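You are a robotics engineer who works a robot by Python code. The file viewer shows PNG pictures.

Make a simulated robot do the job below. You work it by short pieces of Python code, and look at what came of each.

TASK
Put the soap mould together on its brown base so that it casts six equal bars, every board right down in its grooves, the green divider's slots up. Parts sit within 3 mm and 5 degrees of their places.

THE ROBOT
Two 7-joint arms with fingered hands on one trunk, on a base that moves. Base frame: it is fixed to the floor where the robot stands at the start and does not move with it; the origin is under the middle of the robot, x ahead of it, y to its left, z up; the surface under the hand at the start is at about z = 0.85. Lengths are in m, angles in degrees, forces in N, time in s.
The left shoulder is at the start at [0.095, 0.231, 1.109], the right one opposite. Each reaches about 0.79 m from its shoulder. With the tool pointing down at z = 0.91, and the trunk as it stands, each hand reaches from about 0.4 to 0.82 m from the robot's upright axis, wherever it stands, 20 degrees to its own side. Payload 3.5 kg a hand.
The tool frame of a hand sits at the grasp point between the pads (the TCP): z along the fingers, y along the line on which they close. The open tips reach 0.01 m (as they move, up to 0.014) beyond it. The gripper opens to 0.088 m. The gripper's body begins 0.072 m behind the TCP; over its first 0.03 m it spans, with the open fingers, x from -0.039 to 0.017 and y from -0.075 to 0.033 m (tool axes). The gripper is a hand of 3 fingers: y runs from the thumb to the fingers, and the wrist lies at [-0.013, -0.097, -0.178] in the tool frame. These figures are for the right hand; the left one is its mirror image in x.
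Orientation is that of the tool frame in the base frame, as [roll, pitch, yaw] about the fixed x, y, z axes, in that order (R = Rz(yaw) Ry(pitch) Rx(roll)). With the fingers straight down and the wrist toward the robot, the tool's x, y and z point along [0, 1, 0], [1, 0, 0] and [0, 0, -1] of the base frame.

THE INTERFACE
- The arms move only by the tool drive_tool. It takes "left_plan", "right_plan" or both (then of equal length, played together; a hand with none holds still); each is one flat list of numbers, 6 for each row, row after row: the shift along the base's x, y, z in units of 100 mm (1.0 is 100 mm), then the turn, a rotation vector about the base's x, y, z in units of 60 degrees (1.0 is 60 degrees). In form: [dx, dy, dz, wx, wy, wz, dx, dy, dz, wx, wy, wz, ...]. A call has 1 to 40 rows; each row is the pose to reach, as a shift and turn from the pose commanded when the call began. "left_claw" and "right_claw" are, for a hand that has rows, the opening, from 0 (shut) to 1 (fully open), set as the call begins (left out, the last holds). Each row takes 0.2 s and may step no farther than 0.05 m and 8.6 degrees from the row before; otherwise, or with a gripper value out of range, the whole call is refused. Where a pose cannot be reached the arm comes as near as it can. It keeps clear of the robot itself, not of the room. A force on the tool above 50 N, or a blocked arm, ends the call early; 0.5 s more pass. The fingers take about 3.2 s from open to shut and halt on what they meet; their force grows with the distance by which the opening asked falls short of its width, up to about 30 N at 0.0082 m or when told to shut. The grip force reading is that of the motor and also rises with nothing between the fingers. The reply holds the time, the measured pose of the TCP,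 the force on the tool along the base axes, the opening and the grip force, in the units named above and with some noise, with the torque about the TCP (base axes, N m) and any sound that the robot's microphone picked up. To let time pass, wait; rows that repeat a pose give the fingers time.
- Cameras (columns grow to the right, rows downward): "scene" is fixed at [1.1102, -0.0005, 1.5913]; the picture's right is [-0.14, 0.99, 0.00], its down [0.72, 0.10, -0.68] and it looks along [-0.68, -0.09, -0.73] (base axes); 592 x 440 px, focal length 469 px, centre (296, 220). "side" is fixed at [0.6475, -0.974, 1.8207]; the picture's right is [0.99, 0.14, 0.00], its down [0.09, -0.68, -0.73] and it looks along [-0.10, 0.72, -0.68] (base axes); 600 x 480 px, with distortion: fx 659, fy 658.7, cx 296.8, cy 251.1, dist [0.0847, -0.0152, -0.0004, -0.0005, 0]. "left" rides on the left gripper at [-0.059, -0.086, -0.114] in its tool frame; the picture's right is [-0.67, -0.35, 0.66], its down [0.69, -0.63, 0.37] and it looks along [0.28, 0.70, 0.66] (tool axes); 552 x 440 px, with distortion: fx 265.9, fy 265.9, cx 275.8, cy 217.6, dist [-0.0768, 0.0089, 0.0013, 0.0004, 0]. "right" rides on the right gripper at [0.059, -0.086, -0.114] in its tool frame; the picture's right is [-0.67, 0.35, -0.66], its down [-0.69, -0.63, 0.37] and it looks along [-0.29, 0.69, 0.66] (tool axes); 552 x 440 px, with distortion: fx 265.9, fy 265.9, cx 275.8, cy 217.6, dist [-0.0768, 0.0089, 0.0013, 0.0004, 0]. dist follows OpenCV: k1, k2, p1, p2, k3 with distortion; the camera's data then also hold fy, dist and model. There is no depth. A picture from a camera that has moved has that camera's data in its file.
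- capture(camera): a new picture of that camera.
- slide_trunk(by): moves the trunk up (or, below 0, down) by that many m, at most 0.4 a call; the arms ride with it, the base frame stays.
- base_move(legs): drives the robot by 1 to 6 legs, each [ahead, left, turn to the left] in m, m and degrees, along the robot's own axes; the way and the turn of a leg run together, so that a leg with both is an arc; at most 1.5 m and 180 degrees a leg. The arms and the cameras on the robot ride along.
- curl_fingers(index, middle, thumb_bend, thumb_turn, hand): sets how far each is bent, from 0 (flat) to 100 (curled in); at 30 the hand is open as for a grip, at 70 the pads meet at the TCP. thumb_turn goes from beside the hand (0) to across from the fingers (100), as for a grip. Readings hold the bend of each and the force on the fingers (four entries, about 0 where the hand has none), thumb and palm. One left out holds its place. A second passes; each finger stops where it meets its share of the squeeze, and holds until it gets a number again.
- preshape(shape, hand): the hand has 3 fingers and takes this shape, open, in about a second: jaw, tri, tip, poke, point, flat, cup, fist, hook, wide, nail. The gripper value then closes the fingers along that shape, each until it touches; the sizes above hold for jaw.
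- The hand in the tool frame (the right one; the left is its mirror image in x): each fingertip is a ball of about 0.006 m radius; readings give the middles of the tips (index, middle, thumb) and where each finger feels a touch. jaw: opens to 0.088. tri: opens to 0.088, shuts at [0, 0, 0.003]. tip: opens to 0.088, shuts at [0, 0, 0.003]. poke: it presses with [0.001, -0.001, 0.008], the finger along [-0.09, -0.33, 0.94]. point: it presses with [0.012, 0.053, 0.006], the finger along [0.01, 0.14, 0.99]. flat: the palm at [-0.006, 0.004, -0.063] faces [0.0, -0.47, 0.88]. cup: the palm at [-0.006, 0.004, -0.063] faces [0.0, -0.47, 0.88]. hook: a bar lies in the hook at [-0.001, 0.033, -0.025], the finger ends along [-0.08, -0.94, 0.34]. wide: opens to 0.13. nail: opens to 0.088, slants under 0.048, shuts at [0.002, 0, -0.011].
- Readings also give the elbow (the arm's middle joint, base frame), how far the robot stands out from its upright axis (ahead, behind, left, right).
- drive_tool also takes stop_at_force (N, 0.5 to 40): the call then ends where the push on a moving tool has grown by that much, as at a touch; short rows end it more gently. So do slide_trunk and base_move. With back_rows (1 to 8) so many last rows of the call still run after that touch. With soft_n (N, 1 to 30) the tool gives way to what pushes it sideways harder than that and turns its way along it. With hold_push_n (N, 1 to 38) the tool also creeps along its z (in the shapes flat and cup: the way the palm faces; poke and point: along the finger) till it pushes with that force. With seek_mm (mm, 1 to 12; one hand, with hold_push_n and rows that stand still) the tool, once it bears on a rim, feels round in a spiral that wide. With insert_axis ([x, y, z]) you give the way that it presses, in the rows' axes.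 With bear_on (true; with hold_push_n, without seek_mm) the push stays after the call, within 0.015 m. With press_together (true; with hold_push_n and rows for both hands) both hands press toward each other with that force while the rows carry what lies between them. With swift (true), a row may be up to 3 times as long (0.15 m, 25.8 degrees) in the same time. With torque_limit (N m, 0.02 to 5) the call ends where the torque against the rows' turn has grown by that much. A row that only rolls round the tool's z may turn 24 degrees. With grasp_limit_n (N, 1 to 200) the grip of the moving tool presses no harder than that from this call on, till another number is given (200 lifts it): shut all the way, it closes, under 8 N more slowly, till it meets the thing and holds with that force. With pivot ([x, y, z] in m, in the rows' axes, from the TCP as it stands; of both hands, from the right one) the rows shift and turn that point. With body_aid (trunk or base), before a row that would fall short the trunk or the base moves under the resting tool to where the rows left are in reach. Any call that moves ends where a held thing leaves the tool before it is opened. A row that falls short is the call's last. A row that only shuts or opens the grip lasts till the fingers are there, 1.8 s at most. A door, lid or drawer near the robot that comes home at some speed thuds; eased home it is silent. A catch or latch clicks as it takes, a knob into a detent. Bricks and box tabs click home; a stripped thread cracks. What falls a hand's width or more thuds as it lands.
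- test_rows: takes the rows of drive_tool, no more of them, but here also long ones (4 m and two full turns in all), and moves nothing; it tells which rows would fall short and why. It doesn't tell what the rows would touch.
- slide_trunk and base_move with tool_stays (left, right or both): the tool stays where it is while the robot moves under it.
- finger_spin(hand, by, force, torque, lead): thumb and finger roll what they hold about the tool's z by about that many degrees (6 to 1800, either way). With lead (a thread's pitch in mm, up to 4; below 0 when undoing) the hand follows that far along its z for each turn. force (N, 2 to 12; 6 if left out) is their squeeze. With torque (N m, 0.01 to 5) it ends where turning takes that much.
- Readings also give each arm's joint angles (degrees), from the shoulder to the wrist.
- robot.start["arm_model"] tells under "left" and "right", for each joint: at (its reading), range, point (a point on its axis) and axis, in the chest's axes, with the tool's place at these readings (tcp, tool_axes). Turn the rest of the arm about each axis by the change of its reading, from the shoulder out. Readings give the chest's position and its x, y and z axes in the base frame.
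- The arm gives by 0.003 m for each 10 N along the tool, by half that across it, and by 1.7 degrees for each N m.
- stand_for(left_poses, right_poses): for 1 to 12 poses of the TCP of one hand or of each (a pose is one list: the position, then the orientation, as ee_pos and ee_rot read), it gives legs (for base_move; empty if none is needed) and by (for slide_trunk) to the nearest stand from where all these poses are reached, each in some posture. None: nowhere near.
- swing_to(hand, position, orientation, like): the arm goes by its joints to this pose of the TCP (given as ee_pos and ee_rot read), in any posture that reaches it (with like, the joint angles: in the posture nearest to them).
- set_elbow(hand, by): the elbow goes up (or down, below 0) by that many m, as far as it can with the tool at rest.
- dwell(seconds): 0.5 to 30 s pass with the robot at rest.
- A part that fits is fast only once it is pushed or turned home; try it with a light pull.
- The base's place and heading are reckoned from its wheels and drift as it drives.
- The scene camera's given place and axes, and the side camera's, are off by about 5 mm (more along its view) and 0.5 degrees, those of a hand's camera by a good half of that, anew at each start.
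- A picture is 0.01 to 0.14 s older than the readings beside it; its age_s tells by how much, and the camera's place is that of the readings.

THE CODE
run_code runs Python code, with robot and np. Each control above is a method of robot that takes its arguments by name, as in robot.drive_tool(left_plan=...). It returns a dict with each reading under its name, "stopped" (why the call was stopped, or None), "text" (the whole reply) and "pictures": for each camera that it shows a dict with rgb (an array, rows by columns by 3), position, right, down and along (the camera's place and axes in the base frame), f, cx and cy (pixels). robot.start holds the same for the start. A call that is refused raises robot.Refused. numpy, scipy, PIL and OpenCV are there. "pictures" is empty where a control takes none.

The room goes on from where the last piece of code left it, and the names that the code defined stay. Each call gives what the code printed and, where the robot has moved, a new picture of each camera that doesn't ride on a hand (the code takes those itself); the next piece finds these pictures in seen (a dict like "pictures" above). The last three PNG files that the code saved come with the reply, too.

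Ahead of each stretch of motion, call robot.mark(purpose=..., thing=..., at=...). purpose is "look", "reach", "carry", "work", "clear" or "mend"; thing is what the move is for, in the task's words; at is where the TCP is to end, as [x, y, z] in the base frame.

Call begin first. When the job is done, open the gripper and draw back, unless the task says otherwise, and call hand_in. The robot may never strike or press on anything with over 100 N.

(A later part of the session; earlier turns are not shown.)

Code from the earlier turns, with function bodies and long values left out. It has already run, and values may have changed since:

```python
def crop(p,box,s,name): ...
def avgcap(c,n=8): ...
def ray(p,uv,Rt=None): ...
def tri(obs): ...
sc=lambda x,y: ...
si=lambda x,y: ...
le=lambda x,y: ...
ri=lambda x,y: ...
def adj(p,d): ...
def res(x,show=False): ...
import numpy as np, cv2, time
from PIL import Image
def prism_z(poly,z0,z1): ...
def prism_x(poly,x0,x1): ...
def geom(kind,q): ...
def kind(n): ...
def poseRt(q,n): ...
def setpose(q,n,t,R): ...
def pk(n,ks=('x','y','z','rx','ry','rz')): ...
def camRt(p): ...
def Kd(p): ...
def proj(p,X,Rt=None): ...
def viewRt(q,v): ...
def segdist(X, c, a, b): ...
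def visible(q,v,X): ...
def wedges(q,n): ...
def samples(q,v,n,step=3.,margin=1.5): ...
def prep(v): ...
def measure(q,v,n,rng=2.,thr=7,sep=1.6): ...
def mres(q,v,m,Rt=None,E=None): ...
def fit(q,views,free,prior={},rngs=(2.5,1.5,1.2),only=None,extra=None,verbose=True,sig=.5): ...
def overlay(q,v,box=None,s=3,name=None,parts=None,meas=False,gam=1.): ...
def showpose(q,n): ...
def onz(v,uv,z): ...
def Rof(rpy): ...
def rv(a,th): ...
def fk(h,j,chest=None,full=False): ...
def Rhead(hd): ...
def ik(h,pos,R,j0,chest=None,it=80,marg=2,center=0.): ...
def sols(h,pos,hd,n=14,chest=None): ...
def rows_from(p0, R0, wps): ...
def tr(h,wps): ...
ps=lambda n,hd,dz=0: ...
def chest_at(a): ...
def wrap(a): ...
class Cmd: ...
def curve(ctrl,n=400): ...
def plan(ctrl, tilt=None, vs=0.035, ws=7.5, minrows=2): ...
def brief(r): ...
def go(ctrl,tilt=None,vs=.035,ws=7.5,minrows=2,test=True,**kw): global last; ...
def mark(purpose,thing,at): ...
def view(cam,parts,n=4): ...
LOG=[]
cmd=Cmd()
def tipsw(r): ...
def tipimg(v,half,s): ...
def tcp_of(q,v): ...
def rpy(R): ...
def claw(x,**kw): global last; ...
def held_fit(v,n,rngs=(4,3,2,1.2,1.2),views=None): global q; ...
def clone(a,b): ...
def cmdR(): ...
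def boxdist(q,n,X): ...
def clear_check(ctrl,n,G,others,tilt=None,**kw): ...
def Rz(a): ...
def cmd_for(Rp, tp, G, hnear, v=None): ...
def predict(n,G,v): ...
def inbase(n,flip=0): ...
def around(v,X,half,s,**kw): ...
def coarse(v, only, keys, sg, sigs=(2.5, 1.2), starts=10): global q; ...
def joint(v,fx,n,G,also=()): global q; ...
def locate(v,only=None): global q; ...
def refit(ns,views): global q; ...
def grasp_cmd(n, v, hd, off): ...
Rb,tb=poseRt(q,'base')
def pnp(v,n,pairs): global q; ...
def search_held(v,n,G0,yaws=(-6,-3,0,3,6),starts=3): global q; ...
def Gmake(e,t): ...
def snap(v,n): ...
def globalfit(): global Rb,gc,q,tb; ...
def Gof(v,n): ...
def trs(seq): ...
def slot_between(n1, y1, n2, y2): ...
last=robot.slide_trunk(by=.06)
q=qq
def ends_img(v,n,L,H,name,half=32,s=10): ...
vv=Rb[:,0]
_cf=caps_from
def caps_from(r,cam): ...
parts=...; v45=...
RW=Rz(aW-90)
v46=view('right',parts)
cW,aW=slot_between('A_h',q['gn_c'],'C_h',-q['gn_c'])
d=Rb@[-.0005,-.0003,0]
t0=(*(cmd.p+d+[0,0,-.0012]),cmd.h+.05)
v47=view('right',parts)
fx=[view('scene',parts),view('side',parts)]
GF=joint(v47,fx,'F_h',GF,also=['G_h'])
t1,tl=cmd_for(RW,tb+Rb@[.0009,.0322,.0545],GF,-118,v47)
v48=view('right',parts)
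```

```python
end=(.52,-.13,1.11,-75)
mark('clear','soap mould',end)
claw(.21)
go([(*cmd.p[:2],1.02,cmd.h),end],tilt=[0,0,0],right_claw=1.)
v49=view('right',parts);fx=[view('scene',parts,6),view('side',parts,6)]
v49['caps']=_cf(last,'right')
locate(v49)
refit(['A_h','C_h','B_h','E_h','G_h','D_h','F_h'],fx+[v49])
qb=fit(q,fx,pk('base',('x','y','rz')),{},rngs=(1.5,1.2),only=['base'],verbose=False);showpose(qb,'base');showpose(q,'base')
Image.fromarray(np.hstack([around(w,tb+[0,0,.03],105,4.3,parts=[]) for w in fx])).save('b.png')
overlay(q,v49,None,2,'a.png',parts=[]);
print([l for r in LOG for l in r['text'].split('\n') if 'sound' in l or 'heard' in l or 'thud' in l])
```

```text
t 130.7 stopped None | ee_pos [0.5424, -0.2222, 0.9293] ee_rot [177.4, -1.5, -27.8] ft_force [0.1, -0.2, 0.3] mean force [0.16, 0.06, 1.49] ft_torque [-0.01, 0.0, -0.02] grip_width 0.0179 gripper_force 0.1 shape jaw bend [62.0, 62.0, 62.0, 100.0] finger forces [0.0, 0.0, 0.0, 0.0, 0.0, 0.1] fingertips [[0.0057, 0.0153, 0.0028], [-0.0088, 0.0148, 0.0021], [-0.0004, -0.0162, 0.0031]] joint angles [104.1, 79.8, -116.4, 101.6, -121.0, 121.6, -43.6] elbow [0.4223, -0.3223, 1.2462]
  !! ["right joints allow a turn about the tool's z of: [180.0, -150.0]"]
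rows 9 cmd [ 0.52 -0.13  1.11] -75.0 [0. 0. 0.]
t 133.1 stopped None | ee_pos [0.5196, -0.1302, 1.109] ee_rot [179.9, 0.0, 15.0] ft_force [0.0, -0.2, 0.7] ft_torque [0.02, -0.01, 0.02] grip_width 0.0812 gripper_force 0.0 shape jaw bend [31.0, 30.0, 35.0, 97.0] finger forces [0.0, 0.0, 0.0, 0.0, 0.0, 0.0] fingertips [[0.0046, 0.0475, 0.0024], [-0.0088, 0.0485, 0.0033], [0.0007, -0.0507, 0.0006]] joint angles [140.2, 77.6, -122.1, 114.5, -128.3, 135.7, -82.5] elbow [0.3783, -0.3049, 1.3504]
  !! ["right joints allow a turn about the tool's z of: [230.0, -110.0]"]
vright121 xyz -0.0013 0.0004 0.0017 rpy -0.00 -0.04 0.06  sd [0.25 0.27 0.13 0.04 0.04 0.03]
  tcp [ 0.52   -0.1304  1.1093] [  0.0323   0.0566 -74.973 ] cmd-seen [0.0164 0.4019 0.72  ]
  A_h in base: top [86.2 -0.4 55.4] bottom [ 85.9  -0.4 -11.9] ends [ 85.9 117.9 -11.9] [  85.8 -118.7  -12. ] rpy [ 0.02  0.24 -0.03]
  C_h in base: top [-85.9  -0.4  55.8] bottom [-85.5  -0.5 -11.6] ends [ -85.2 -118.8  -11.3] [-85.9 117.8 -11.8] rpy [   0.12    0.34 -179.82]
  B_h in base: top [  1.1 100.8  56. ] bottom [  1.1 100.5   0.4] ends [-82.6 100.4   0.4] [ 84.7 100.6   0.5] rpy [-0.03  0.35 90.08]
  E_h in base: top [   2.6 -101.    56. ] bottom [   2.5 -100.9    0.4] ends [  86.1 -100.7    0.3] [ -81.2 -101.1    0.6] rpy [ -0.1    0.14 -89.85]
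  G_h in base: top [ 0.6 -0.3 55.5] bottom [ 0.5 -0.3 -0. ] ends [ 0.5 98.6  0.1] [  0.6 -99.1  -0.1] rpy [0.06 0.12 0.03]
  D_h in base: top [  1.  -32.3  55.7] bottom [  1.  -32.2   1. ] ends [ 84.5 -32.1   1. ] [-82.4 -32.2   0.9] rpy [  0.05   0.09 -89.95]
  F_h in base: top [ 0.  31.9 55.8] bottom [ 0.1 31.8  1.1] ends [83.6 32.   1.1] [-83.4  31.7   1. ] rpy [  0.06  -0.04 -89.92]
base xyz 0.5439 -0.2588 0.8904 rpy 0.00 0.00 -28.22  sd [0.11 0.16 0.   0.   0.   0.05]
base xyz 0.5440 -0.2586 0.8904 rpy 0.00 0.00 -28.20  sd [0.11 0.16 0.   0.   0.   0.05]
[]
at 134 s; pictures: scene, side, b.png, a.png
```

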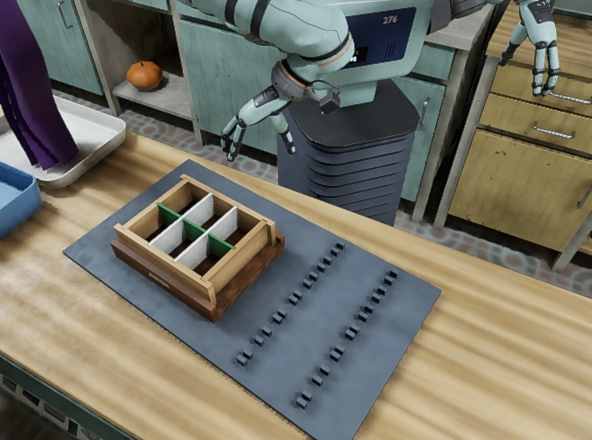

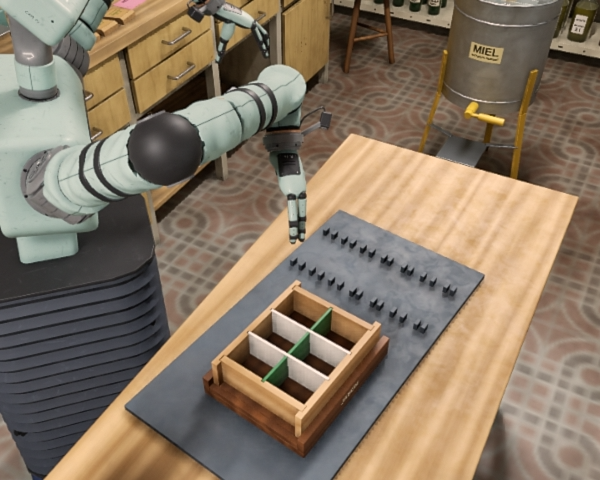

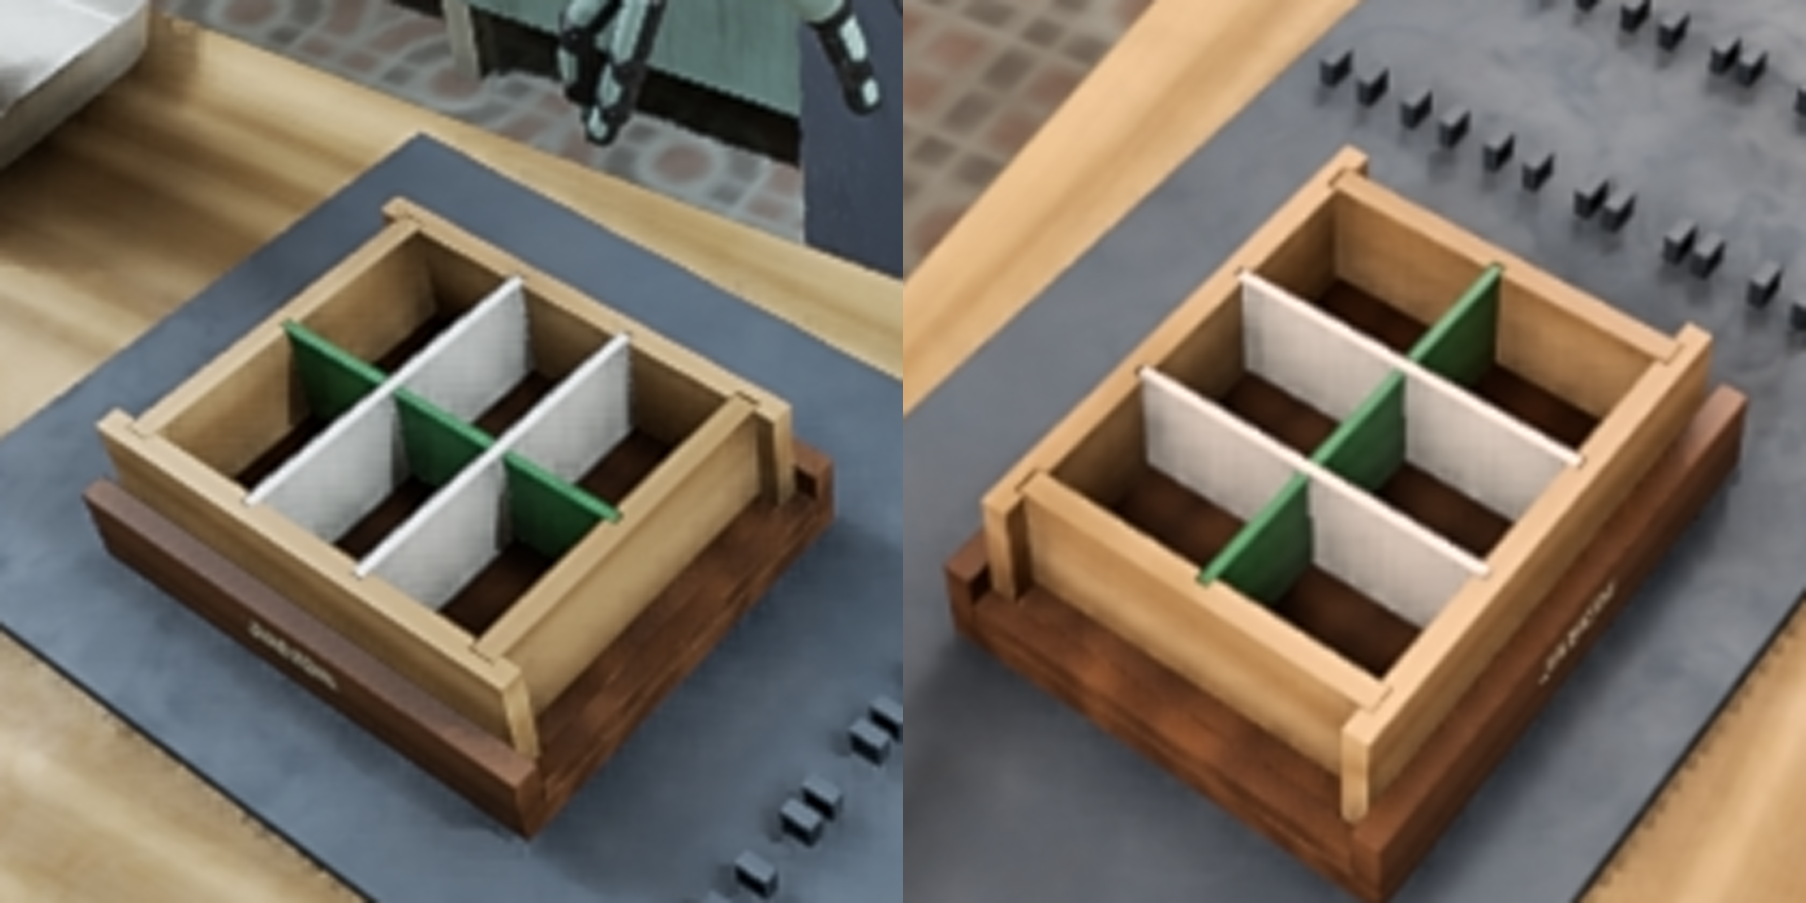

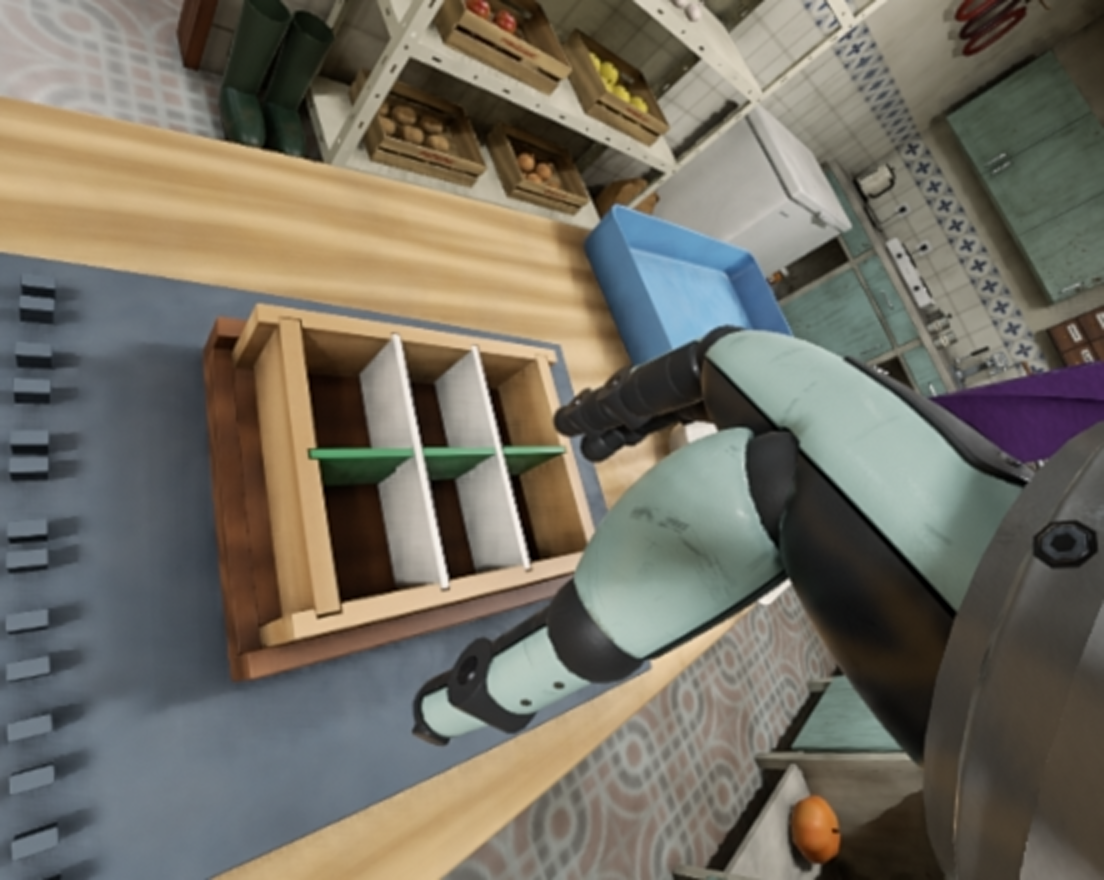

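Request:
hand_in()

```text
Handed in.
```

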